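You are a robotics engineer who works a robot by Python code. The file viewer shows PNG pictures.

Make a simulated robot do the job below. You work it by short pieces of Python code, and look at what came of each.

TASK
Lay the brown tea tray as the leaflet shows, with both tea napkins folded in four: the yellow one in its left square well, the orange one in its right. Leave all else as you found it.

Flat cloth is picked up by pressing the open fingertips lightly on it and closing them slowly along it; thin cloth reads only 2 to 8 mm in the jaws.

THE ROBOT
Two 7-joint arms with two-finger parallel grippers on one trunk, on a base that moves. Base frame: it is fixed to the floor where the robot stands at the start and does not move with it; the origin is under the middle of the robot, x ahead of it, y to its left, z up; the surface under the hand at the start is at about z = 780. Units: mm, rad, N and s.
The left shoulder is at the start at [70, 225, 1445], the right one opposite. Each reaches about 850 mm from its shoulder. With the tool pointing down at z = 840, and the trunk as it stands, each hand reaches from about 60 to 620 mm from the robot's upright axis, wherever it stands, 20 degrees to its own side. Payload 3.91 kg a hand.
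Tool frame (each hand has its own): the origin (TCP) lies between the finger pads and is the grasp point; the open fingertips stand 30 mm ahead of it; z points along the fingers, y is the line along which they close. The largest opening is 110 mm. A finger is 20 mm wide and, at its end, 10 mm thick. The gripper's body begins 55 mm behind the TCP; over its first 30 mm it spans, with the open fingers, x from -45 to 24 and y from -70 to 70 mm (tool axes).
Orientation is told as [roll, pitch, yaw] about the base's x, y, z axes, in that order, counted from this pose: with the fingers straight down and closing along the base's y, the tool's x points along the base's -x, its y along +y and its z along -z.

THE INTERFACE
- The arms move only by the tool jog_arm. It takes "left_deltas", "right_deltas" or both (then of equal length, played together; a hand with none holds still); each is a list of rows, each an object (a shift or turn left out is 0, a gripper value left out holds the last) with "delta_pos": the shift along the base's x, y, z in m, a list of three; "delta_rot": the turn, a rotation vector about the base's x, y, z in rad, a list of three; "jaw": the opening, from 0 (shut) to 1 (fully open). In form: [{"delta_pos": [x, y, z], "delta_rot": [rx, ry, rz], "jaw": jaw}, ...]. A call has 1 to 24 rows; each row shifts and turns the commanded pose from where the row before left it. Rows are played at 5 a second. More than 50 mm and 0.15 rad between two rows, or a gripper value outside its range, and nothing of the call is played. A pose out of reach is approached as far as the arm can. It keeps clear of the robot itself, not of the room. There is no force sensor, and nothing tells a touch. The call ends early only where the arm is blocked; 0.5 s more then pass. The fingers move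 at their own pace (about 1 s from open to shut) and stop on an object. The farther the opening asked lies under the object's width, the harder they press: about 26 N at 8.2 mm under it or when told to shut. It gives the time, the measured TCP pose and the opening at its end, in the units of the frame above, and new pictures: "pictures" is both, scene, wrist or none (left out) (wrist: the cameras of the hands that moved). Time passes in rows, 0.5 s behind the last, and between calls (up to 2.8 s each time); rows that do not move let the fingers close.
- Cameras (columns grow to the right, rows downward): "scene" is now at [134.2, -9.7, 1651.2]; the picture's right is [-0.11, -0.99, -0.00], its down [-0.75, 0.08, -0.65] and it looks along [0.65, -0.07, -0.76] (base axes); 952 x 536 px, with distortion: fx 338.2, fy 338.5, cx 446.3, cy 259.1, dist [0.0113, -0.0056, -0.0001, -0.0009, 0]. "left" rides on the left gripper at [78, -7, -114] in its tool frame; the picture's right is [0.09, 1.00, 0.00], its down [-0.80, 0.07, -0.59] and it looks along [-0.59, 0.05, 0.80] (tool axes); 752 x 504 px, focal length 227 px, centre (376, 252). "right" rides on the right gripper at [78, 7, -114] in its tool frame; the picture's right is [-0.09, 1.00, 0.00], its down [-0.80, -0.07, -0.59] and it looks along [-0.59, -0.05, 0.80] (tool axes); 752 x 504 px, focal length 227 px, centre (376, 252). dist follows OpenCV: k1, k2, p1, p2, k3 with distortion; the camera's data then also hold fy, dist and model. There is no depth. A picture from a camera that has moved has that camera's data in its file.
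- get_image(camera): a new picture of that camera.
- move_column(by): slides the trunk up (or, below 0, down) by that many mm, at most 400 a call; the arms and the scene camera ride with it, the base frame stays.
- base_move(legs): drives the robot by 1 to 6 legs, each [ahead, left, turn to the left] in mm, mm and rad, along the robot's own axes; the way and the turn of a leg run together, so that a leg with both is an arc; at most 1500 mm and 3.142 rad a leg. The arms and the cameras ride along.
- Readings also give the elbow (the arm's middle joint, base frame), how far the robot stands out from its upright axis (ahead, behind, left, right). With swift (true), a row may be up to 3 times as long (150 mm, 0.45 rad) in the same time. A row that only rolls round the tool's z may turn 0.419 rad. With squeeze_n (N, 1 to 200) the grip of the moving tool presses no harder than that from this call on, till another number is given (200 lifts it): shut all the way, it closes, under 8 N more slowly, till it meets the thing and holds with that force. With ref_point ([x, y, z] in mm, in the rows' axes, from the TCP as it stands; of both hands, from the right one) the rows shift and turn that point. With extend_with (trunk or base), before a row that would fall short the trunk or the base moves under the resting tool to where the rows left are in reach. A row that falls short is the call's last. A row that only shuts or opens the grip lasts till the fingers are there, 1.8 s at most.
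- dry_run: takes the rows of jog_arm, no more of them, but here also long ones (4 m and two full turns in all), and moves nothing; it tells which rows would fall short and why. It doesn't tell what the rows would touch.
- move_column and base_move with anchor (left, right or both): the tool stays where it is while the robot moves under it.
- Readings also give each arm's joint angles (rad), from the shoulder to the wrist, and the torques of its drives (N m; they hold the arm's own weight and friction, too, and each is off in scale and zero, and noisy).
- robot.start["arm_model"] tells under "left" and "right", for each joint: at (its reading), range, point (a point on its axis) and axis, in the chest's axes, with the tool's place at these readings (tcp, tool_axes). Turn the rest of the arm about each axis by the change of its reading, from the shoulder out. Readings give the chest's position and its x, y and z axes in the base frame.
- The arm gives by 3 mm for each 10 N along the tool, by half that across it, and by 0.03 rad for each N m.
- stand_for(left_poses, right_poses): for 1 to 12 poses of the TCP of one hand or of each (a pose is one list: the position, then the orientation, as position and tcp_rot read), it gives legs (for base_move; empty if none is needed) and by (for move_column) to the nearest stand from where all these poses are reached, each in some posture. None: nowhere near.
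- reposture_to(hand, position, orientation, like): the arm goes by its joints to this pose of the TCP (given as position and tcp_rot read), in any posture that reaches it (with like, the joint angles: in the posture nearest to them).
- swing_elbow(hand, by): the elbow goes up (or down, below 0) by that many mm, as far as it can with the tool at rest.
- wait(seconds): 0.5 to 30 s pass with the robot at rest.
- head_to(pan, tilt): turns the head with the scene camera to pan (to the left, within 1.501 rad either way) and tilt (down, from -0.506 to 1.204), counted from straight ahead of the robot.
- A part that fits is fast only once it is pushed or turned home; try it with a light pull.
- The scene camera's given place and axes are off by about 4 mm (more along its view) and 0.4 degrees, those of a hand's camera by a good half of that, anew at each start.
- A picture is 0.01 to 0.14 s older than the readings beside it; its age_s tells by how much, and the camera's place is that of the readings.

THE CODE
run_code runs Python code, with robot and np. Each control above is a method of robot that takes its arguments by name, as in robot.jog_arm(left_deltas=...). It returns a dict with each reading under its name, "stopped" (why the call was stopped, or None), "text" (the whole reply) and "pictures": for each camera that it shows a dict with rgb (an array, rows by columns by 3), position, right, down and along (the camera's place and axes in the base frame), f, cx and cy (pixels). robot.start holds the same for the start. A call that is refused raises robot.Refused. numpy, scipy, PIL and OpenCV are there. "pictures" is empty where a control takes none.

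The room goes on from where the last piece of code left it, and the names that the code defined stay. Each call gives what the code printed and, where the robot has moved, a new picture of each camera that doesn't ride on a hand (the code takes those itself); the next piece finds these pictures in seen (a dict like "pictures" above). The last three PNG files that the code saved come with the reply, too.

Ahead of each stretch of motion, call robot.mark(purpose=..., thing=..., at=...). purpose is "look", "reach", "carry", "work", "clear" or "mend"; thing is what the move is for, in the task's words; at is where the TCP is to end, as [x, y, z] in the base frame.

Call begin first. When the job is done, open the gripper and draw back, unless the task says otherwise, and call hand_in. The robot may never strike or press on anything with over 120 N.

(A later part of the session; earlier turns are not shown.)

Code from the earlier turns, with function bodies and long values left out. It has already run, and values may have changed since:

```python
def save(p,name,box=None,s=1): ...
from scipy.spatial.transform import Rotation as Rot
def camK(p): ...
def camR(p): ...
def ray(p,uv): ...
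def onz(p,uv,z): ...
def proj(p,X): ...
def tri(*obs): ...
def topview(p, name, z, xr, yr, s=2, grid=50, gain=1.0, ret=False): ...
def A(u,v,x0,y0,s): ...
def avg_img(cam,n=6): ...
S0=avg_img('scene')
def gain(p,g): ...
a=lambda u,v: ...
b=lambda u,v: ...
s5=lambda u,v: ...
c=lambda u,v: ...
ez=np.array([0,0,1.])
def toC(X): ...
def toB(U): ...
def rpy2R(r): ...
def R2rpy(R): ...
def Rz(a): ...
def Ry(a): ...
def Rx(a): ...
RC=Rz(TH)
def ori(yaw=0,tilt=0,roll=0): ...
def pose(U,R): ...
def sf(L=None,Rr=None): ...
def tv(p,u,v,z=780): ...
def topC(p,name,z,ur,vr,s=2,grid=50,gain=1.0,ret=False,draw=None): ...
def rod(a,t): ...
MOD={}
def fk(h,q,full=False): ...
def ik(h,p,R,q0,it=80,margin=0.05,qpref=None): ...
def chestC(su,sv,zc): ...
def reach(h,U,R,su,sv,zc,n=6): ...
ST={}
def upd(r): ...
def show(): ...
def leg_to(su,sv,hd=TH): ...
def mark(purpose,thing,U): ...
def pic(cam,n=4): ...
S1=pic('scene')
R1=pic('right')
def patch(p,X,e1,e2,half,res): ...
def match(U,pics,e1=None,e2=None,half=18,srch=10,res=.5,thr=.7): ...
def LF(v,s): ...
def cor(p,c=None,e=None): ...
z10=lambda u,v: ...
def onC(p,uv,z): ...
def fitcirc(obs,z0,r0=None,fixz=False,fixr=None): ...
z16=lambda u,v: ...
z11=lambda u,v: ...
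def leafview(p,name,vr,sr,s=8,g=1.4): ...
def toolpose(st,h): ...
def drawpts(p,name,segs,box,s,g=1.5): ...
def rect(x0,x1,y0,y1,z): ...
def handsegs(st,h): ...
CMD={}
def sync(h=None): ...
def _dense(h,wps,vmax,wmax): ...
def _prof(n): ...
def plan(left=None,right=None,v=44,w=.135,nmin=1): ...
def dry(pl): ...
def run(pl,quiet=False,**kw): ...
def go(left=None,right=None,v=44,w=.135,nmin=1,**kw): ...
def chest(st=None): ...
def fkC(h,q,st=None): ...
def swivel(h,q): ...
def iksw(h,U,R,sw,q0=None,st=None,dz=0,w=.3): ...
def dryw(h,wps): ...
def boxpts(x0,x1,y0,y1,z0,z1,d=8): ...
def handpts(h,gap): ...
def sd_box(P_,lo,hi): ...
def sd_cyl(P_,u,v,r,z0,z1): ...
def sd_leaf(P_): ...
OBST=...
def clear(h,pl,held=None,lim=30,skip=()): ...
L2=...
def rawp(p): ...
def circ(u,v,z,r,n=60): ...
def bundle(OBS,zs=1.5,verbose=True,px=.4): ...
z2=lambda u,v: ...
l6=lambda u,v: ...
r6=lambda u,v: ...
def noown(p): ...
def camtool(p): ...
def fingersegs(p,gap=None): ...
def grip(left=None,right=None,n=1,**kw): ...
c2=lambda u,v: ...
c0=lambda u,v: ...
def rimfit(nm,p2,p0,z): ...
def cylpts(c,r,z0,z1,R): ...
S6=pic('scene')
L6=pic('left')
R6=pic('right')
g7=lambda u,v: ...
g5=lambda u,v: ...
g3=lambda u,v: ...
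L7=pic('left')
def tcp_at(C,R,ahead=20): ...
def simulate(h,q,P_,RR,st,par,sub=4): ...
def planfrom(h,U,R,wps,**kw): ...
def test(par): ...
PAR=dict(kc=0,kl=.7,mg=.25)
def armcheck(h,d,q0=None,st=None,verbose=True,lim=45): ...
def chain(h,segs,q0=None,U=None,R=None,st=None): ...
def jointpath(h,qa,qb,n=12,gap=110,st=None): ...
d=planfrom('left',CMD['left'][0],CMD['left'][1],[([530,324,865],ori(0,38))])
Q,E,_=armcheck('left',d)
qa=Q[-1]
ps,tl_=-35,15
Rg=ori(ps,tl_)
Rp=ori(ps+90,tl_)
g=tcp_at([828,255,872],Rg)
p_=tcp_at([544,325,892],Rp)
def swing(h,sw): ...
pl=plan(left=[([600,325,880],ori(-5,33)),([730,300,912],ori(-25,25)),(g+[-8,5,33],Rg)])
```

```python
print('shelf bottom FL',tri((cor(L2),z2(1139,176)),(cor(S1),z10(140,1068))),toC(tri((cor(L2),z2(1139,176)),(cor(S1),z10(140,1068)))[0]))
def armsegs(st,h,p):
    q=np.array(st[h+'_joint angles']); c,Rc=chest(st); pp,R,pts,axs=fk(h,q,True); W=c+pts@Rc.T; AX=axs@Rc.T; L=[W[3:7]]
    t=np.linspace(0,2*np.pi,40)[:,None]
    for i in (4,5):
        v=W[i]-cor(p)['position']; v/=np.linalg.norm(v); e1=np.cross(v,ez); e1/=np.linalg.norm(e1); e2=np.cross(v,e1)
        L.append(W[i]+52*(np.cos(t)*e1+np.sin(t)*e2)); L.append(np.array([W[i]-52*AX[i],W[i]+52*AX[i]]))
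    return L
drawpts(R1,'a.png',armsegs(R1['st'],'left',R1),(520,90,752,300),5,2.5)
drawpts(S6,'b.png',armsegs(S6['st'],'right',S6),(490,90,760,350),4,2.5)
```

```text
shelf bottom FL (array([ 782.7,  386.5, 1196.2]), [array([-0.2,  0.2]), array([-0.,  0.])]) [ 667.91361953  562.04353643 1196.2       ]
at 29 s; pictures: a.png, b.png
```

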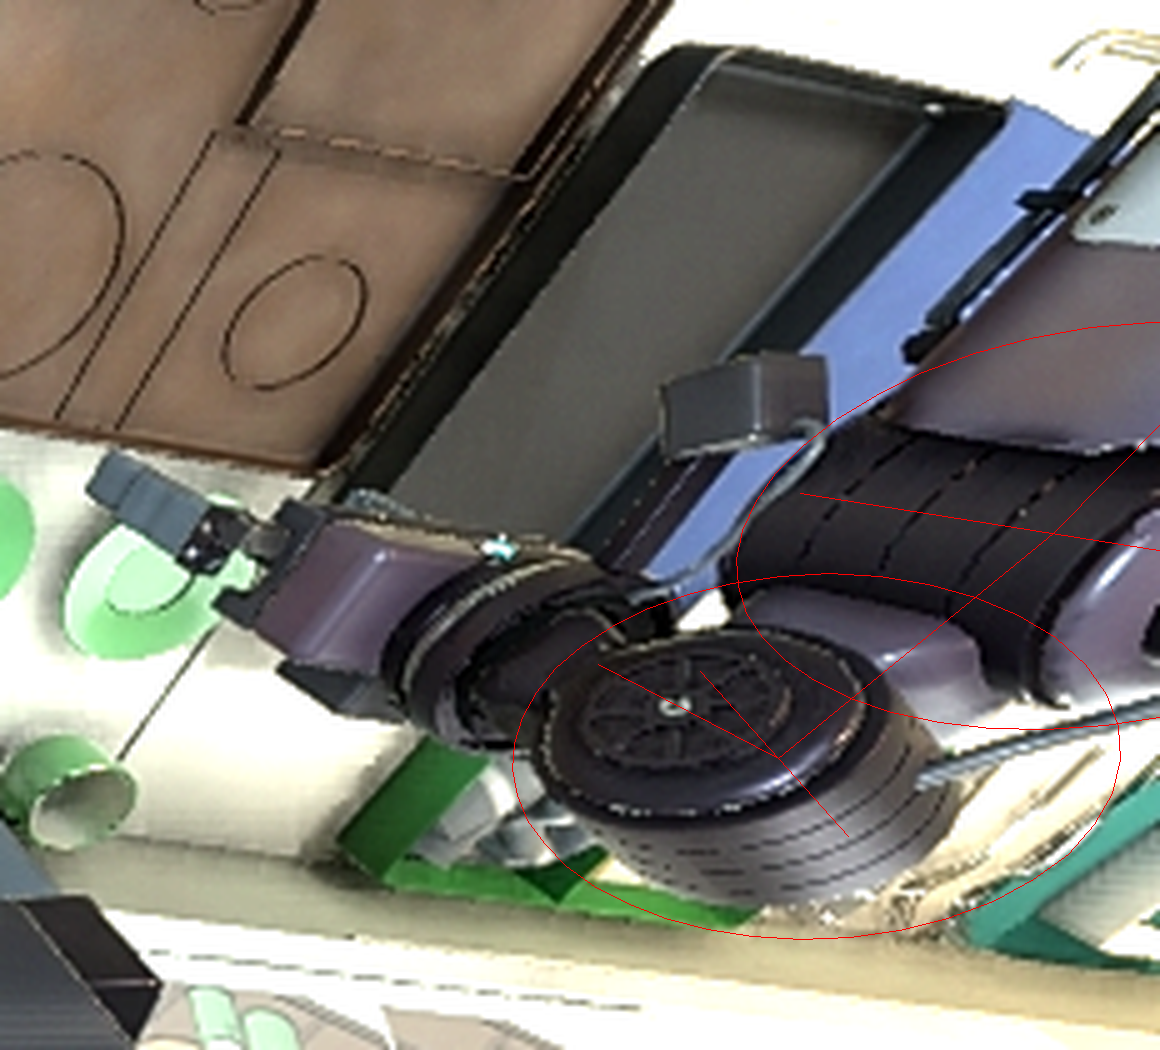

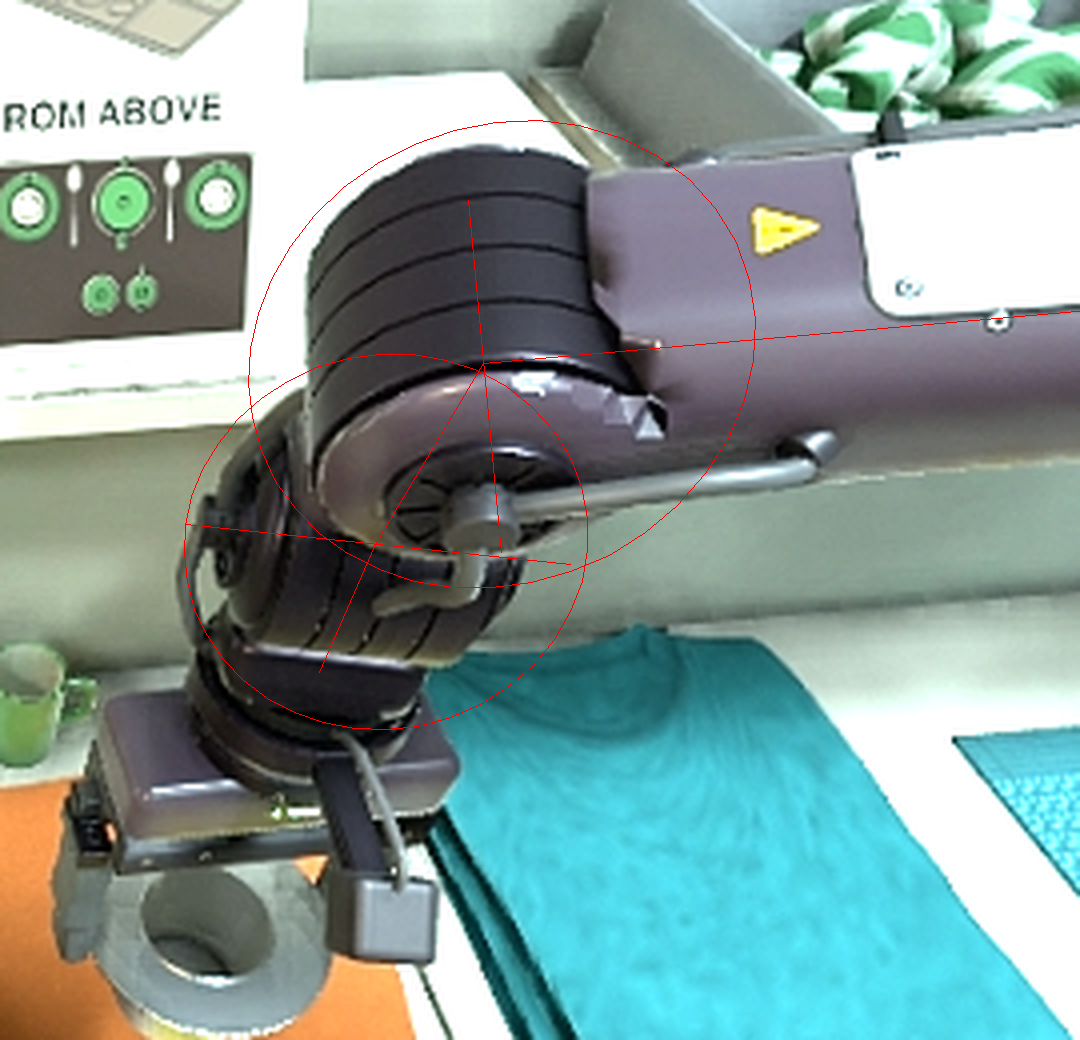

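```python
mark('reach','teapot',list(g))
run(pl)
L8=pic('left');S8=pic('scene')
drawpts(L8,'a.png',fingersegs(L8)+[circ(828,255,886,50)],(200,60,560,300),4,1.8)
drawpts(S8,'b.png',[circ(544,325.3,800.5,54)],(300,340,430,460),8,1.8)
print(toC(camtool(L8)[0]))
```

```text
err {'left': (array([-1.1,  0.9,  0.3]), array([ 0.29, -0.07, -0.06]))}
left C [814.7 263.8 924.6] z [ 0.213 -0.144 -0.966] y [0.574 0.819 0.005] gap 110.1 q [ 0.56 -0.18 -0.09  1.21 -0.27 -1.55 -0.18] elb [ 423.  366. 1051.]
right C [ 561.9   -1.1 1042.9] z [ 0.003  0.001 -1.   ] y [-0.004  1.     0.001] gap 97.6 q [ 2.19  0.83 -2.21  2.22 -1.2   0.22  2.87] elb [ 430. -240. 1407.]
base [175.7 195.3   0. ] -0.1 chest z 1289.6 t 31.4 stopped None
[815.38532535 263.47566029 923.69778499]
at 31 s; pictures: scene, a.png, b.png
```

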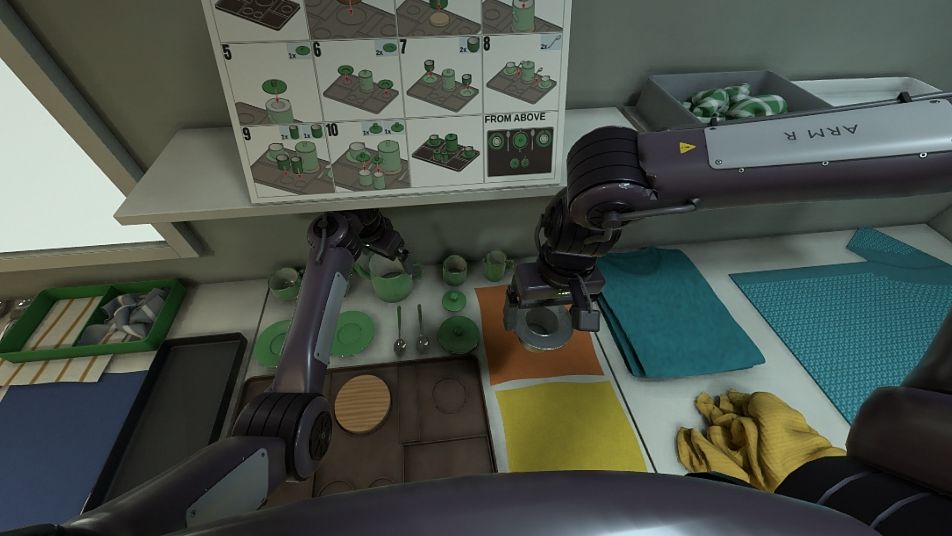

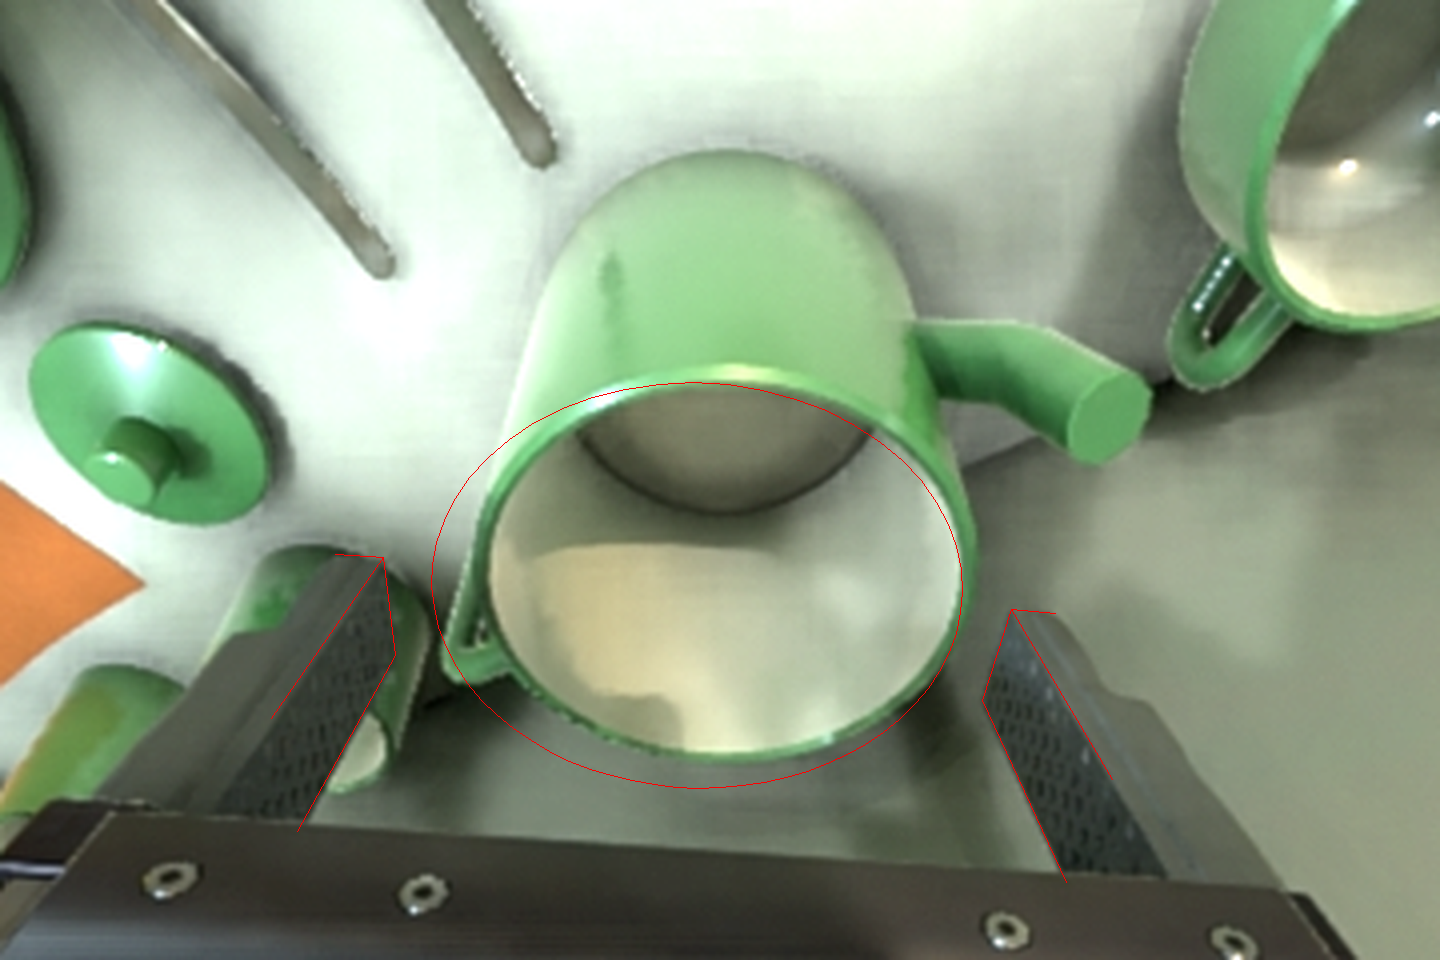

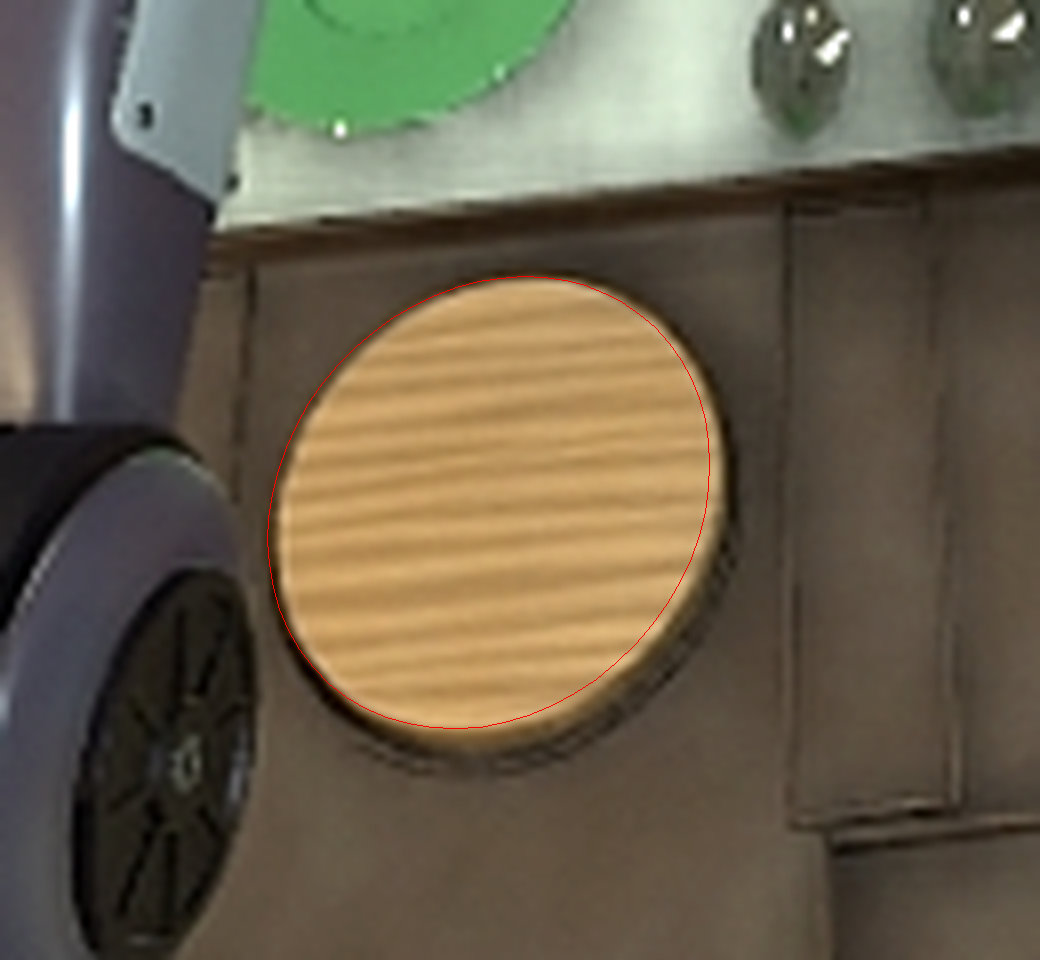

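```python
h4=lambda u,v:A(u,v,200,60,4)
pin=[h4(*x) for x in [(489,570),(510,495),(570,430),(650,393),(730,385),(810,398),(885,440),(940,505),(961,580),(940,660),(880,717),(800,746),(720,753),(630,735),(550,688),(503,630)]]
pout=[h4(*x) for x in [(474,570),(497,480),(560,415),(645,375),(730,365),(820,380),(900,425),(955,495),(977,580),(955,665),(890,728),(805,759),(720,766),(625,748),(540,698)]]
pbot=[h4(*x) for x in [(560,250),(600,198),(660,162),(730,149),(800,165),(860,205),(900,262)]]
pfl=[h4(*x) for x in [(582,440),(620,478),(670,505),(725,513),(780,503),(830,475),(865,438)]]
p2=[c2(*x) for x in [(571,130),(590,80),(625,54),(665,46),(710,60),(742,95),(751,130),(735,170),(700,190),(655,198),(610,190),(582,165)]]
print(fitcirc([(L8,pout),(S1,p2)],883))
for z in [878,881,884]: print(z,fitcirc([(L8,pin)],z,fixz=True),fitcirc([(L8,pout)],z,fixz=True))
print(fitcirc([(L8,pbot)],780,fixz=True),fitcirc([(L8,pfl)],784,fixz=True))
X,e=tri((cor(L8),h4(1108,417)),(cor(S1),c2(524,137)),(cor(S0),c0(484,127))); print('spout',toC(X),e)
X,e=tri((cor(L8),h4(455,665)),(cor(S1),c2(800,127)),(cor(S0),c0(715,162))); print('handle',toC(X),e)
save(gain(L8,1.3),'a.png',None,2)
```

```text
(array([833.9, 257.3, 875.2,  50.4]), 1.57)
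878 (array([831.5, 259.4, 878. ,  46.1]), 0.8) (array([832.4, 259.2, 878. ,  50. ]), 0.87)
881 (array([829.3, 260.7, 881. ,  45.1]), 0.78) (array([830.1, 260.5, 881. ,  48.9]), 0.85)
884 (array([827. , 262. , 884. ,  44.1]), 0.77) (array([827.8, 261.8, 884. ,  47.8]), 0.84)
(array([832.3, 258.6, 780. ,  49.7]), 0.11) (array([831.7, 258.3, 784. ,  44.4]), 0.11)
spout [838.95834456 334.37150908 862.6       ] [array([-0.8,  1.7]), array([-0.5,  0.3]), array([0.2, 0.1])]
handle [831.7358151  182.66971256 857.9       ] [array([-0.,  1.]), array([-0.5,  0.1]), array([0.3, 0.3])]
at 31 s; pictures: a.png
```

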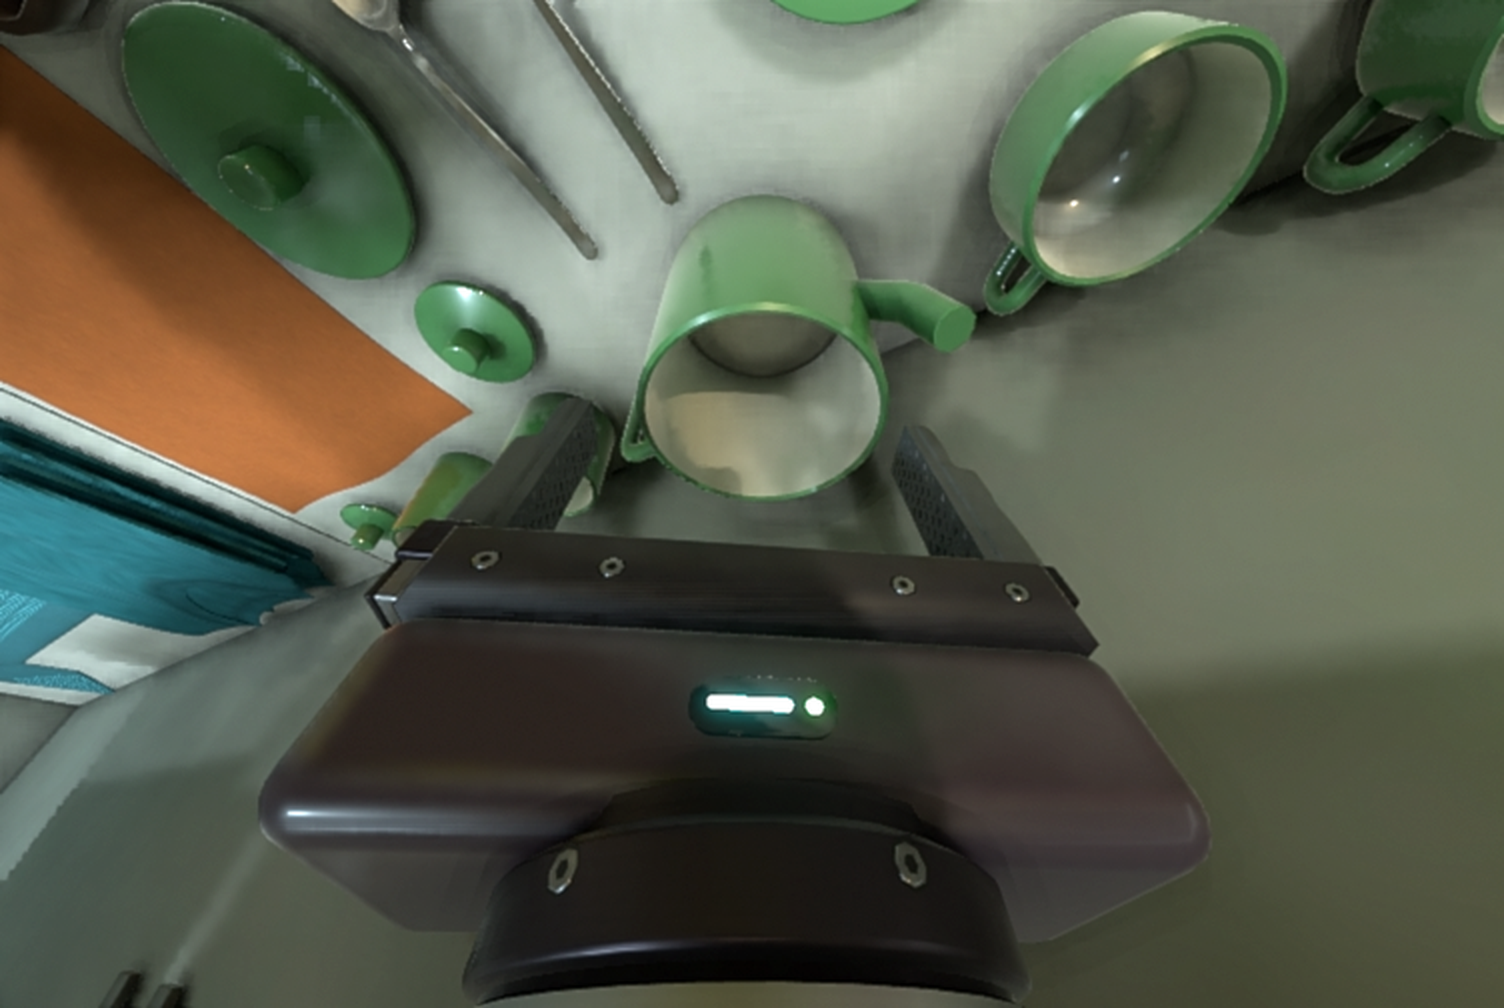

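```python
OBST['pot']=lambda P_:sd_cyl(P_,832.3,259,50,780,878)
g=tcp_at([832.3,259,861],Rg)
pl=plan(left=[(g+[-1.5,1,26],),(g,)],v=16); clear('left',pl); armcheck('left',pl['left'])
mark('reach','teapot',list(g)); run(pl)
grip(left=0,squeeze_n=26)
L9=pic('left'); drawpts(L9,'a.png',fingersegs(L9)+[circ(832.3,259,878,50)],(200,60,560,300),4,1.5)
del OBST['pot']
hP=np.r_[cylpts(np.array([832.3,259])-g[:2],50,780-g[2],878-g[2],Rg),(np.array([[839,342,865],[832,178,860],[832,178,820]])-g)@(RC.T@Rg)]
OBST['trivet']=lambda P_:sd_cyl(P_,544,324,54,780,800.5)
OBST['saucerR']=lambda P_:sd_cyl(P_,705,360,59,780,796);OBST['saucerL']=lambda P_:sd_cyl(P_,696,508,59,780,796)
OBST['trayrim']=lambda P_:sd_box(P_,[618,78,780],[626,574,800])
Rp=ori(-35+92.7,15); p_=tcp_at([544,324,861+20.5],Rp)
pl=plan(left=[(g+[-4,0,22],Rg),([760,270,915],ori(-30,16)),([620,310,925],ori(10,17)),(p_+[0,0,20],Rp)])
clear('left',pl,hP); armcheck('left',pl['left']); dry(pl)
```

```text
left clearances [(('finger', 'pot'), (4.3, 1.7)), (('finger', 'wall'), (11.4, 4.0)), (('body', 'wall'), (18.9, 4.0)), (('wrist', 'shelf'), (19.6, 0.0))]
left maxerr 0.0 margins [1.72 0.23 2.47 0.96 1.2  0.46 2.81] maxstep 0.07 swivel [-4, -3, -3, -2, -1] end [ 0.62 -0.16 -0.1   1.   -0.25 -1.39 -0.19] [(('j5', 'shelf'), (18, 0)), (('fore', 'shelf'), (36, 0))]
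err {'left': (array([ 0.4,  1.5, -0. ]), array([ 0.29, -0.07, -0.06]))}
left C [828.5 263.4 880.3] z [ 0.213 -0.144 -0.966] y [0.574 0.819 0.005] gap 110.1 q [ 0.6  -0.15 -0.11  1.03 -0.25 -1.4  -0.19] elb [ 434.  371. 1058.]
right C [ 561.8   -1.1 1042.9] z [ 0.003  0.001 -1.   ] y [-0.004  1.     0.001] gap 97.6 q [ 2.19  0.83 -2.21  2.22 -1.2   0.22  2.87] elb [ 430. -240. 1407.]
base [175.7 195.3   0. ] -0.1 chest z 1289.6 t 32.7 stopped None
gaps 99.5 97.6 None
left clearances [(('held', 'counter'), (0.0, 0.0)), (('held', 'wall'), (8.7, 0.0)), (('held', 'saucerR'), (18.2, 3.2)), (('body', 'wall'), (18.9, 0.0)), (('held', 'trivet'), (20.0, 16.0)), (('held', 'trayrim'), (21.7, 6.4)), (('wrist', 'shelf'), (24.7, 4.8))]
left maxerr 0.0 margins [1.16 0.24 1.78 0.36 1.15 0.05 1.49] maxstep 0.23 swivel [-1, -3, -3, 3, 11, 18, 23, 26, 26] end [ 0.08  0.45 -0.78  2.14  0.32 -1.95  1.52] [(('j5', 'shelf'), (28, 4)), (('j5', 'leaflet'), (45, 4))]
16 rows; every row is in reach
at 34 s; pictures: scene, a.png
```

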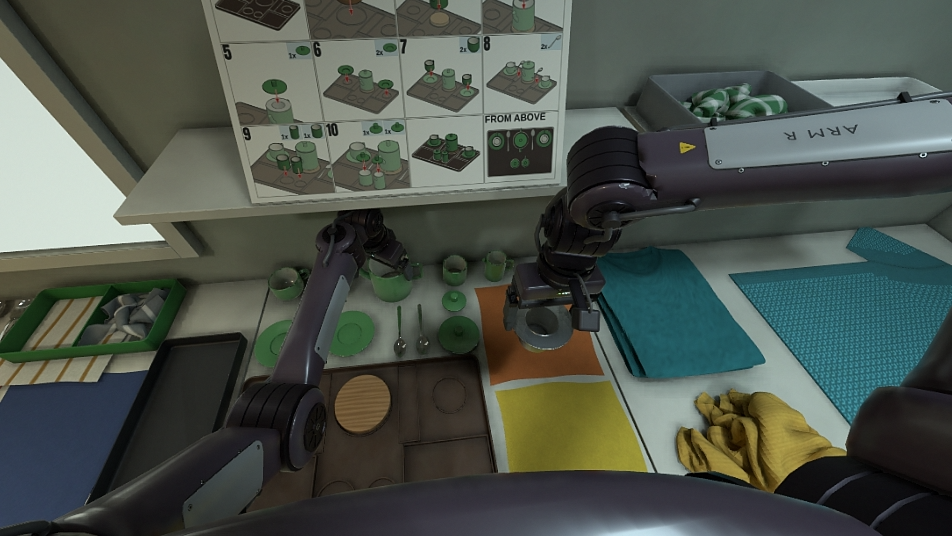

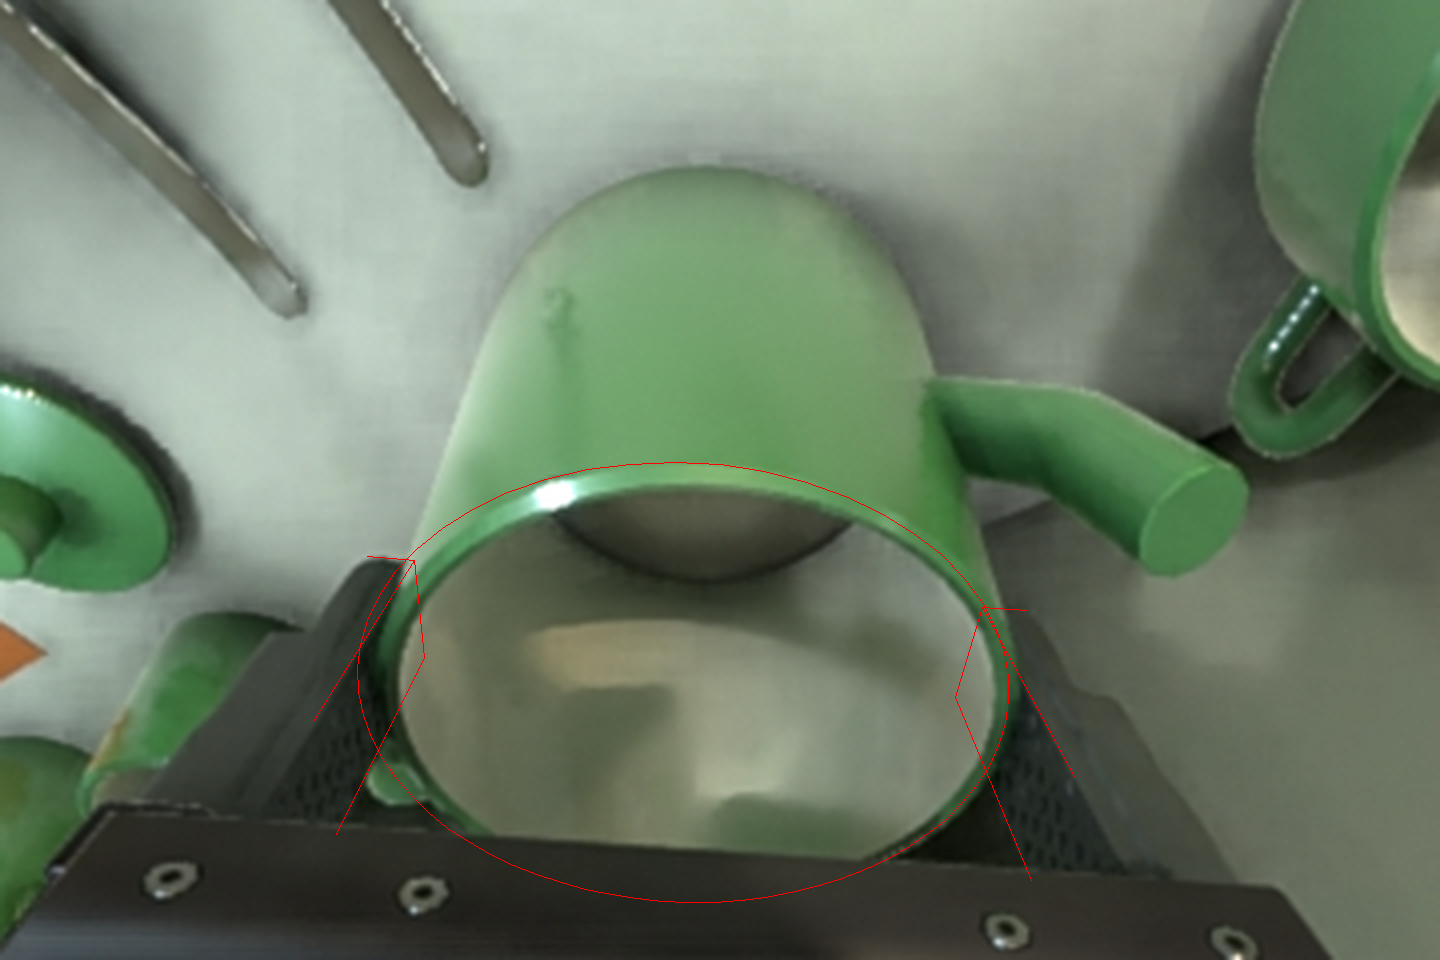

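```python
mark('carry','teapot onto the trivet',list(p_))
run(pl)
L10=pic('left');S10=pic('scene');R10=pic('right')
drawpts(L10,'a.png',fingersegs(L10)+[circ(544,324,800.5,54)],(200,40,560,300),4,1.5)
drawpts(R10,'b.png',[circ(544,324,800.5,54)],(450,20,752,260),5,1.8)
print(toC(camtool(L10)[0]))
```

```text
err {'left': (array([0.8, 1.2, 0.7]), array([-0.09,  0.26, -0.37]))}
left C [542.  320.8 921.5] z [ 0.135  0.216 -0.967] y [-0.842  0.54   0.003] gap 99.5 q [ 0.06  0.45 -0.76  2.15  0.28 -1.95  1.53] elb [ 281.  540. 1017.]
right C [ 5.6150e+02 -9.0000e-01  1.0426e+03] z [ 0.003  0.001 -1.   ] y [-0.004  1.     0.001] gap 97.6 q [ 2.18  0.82 -2.21  2.22 -1.19  0.22  2.87] elb [ 430. -239. 1406.]
base [175.7 195.3   0. ] -0.1 chest z 1291.1 t 38.0 stopped None
[542.07543595 322.05907827 921.32939295]
at 38 s; pictures: scene, a.png, b.png
```

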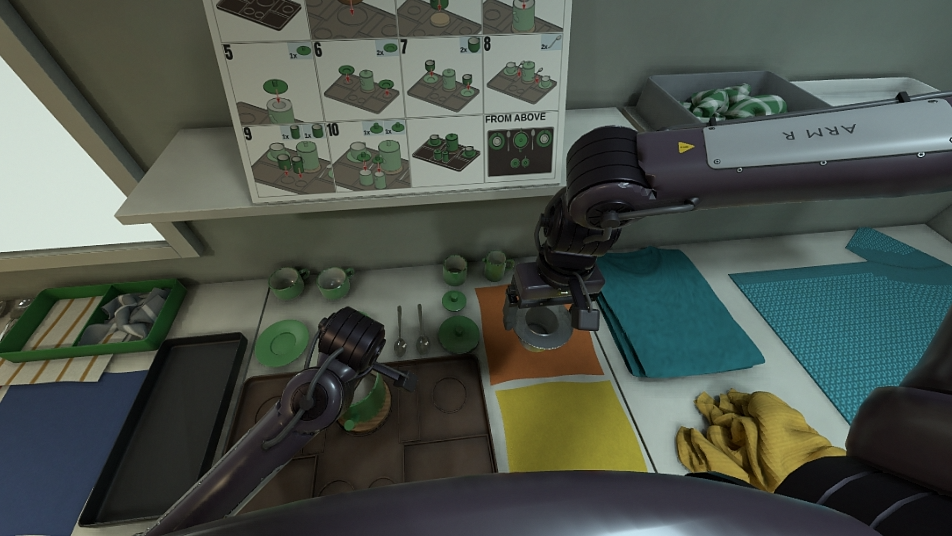

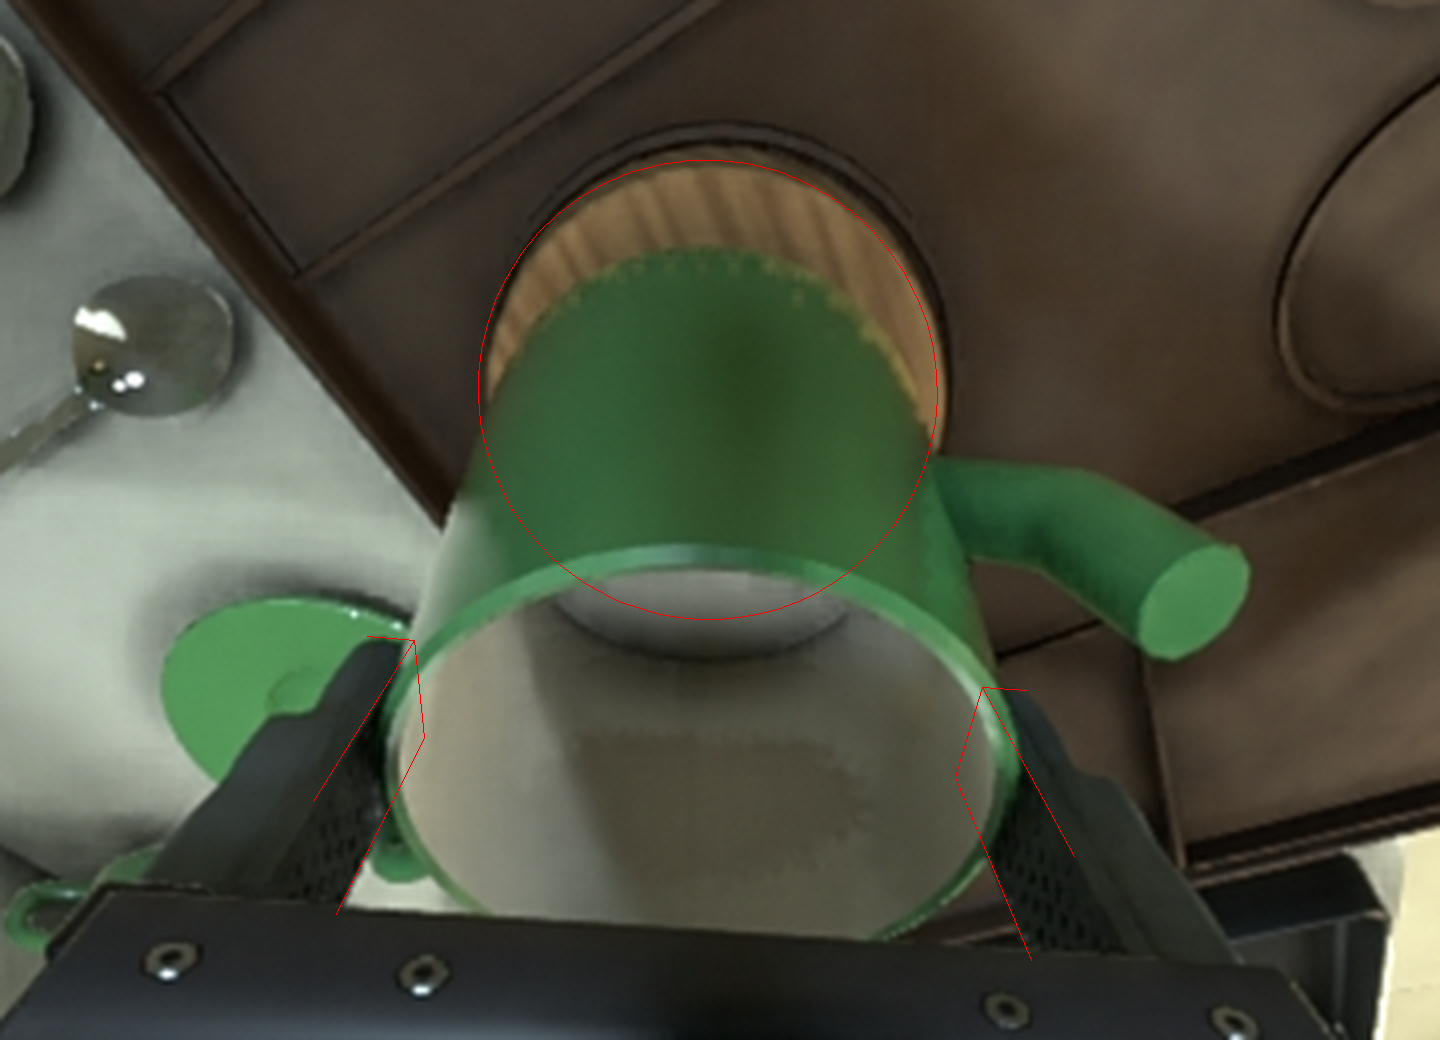

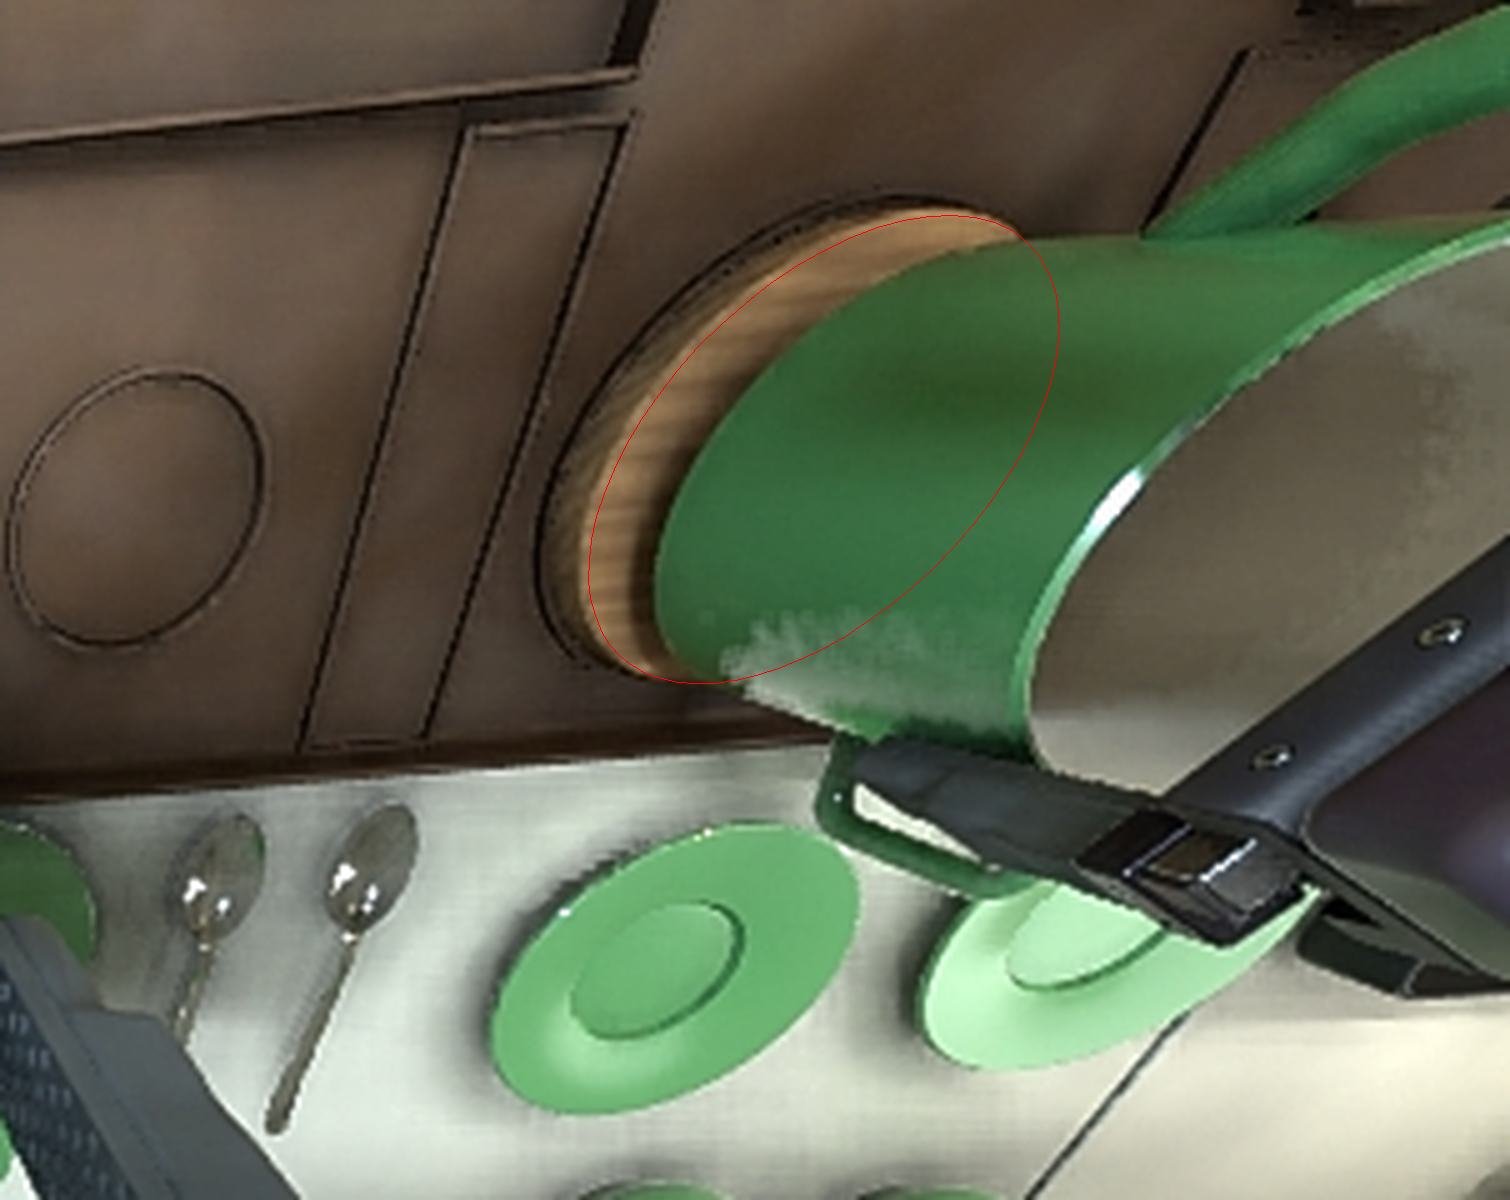

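```python
k4=lambda u,v:A(u,v,200,40,4); k5=lambda u,v:A(u,v,450,20,5)
tt1=[k4(*x) for x in [(487,390),(500,315),(550,230),(630,178),(720,163),(810,187),(880,245),(930,330),(945,410)]]
pb1=[k4(*x) for x in [(505,375),(550,308),(620,262),(700,246),(780,260),(850,310),(900,375)]]
tt2=[k5(*x) for x in [(640,675),(595,630),(581,560),(605,465),(670,365),(760,280),(860,222),(940,208),(1000,222)]]
pb2=[k5(*x) for x in [(700,677),(665,640),(654,570),(680,480),(745,385),(830,310),(920,260),(990,243)]]
print(fitcirc([(L10,tt1)],800,fixz=True),fitcirc([(R10,tt2)],800,fixz=True),fitcirc([(L10,tt1),(R10,tt2)],800))
print(fitcirc([(L10,pb1)],821,fixz=True),fitcirc([(R10,pb2)],821,fixz=True),fitcirc([(L10,pb1),(R10,pb2)],821))
print(fitcirc([(L10,tt1)],800,fixz=True,fixr=54),fitcirc([(R10,tt2)],800,fixz=True,fixr=54),fitcirc([(L10,pb1)],821,fixz=True,fixr=49.7),fitcirc([(R10,pb2)],821,fixz=True,fixr=49.7))
```

```text
(array([543.1, 325.2, 800. ,  53.8]), 0.48) (array([543.1, 322.2, 800. ,  54.6]), 0.26) (array([544.5, 328.4, 793. ,  55.7]), 0.48)
(array([545.2, 324.8, 821. ,  47.2]), 0.23) (array([544.9, 321.9, 821. ,  49. ]), 0.19) (array([547. , 330. , 811.7,  49.9]), 0.59)
(array([543.2, 325.4, 800. ,  54. ]), 0.48) (array([542.7, 321.5, 800. ,  54. ]), 0.41) (array([546.6, 327.5, 821. ,  49.7]), 0.55) (array([545.1, 322.8, 821. ,  49.7]), 0.32)
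at 38 s; pictures: none, as the robot has not moved
```

```python
U=CMD['left'][0]
mark('carry','teapot onto the trivet',list(U+[-2,.4,-21]))
go(left=[(U+[-2,.4,-12],),(U+[-2,.4,-21],)],v=7)
L11=pic('left'); drawpts(L11,'a.png',fingersegs(L11),(200,40,560,300),4,1.5)
print(toC(camtool(L11)[0]),ST['left_joint torques'],L10['st']['left_joint torques'])
```

```text
err {'left': (array([-0.4,  0.5,  0.7]), array([ 0.01,  0.32, -0.34]))}
left C [538.8 320.6 900.5] z [ 0.134  0.218 -0.967] y [-0.842  0.539  0.005] gap 99.5 q [ 0.04  0.45 -0.78  2.12  0.29 -1.9   1.54] elb [ 275.  538. 1018.]
right C [ 5.6100e+02 -8.0000e-01  1.0428e+03] z [ 0.004  0.001 -1.   ] y [-0.004  1.     0.001] gap 97.6 q [ 2.18  0.82 -2.21  2.22 -1.19  0.22  2.87] elb [ 430. -239. 1406.]
base [175.7 195.3   0. ] -0.1 chest z 1290.8 t 39.3 stopped None
[539.96314609 320.88004764 900.46099429] [6.04, 0.37, 2.24, 6.51, 0.17, 0.48, 0.06] [8.93, -0.63, 3.3, 8.2, 0.02, 0.11, 0.0]
at 39 s; pictures: scene, a.png
```

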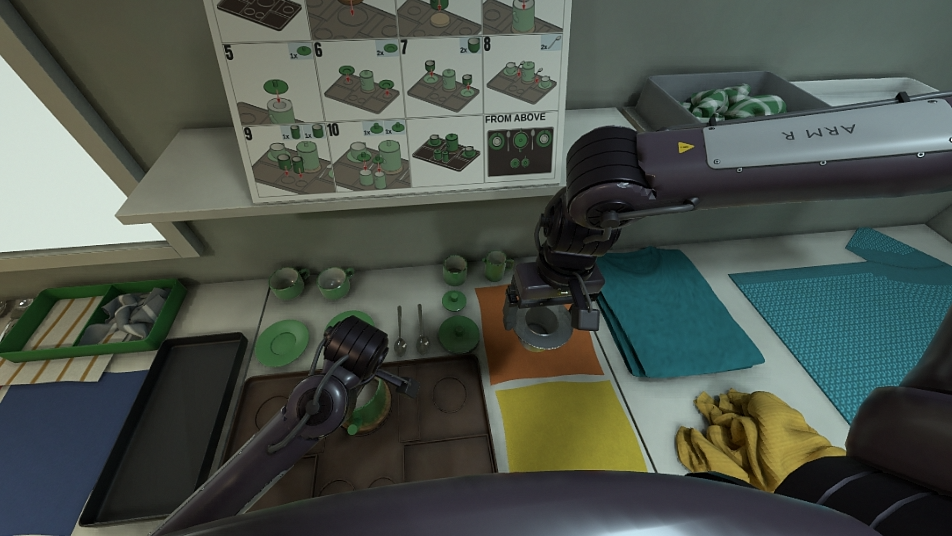

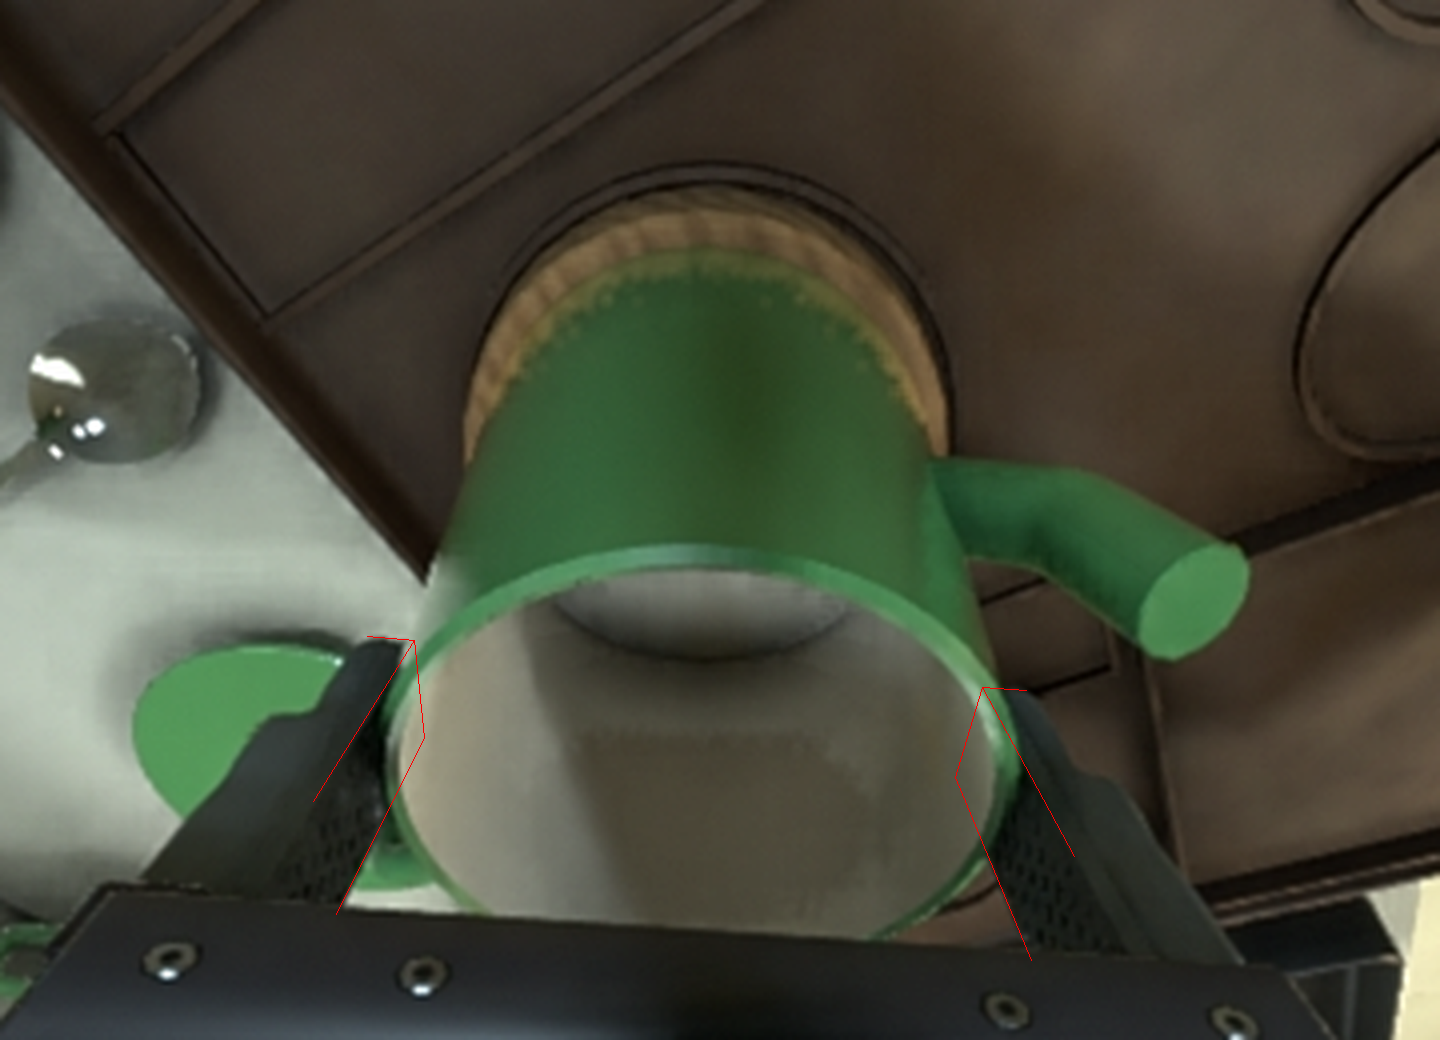

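```python
mark('clear','teapot',[538,320,950])
grip(left=110)
drawpts(L6,'a.png',[],(460,205,570,265),13,1.1)
drawpts(L7,'b.png',[],(345,235,455,285),13,1.0)
drawpts(R6,'c.png',[],(535,160,730,255),7.5,1.2)
```

```text
gaps 110.0 97.6 None
at 40 s; pictures: scene, a.png, b.png, c.png
```

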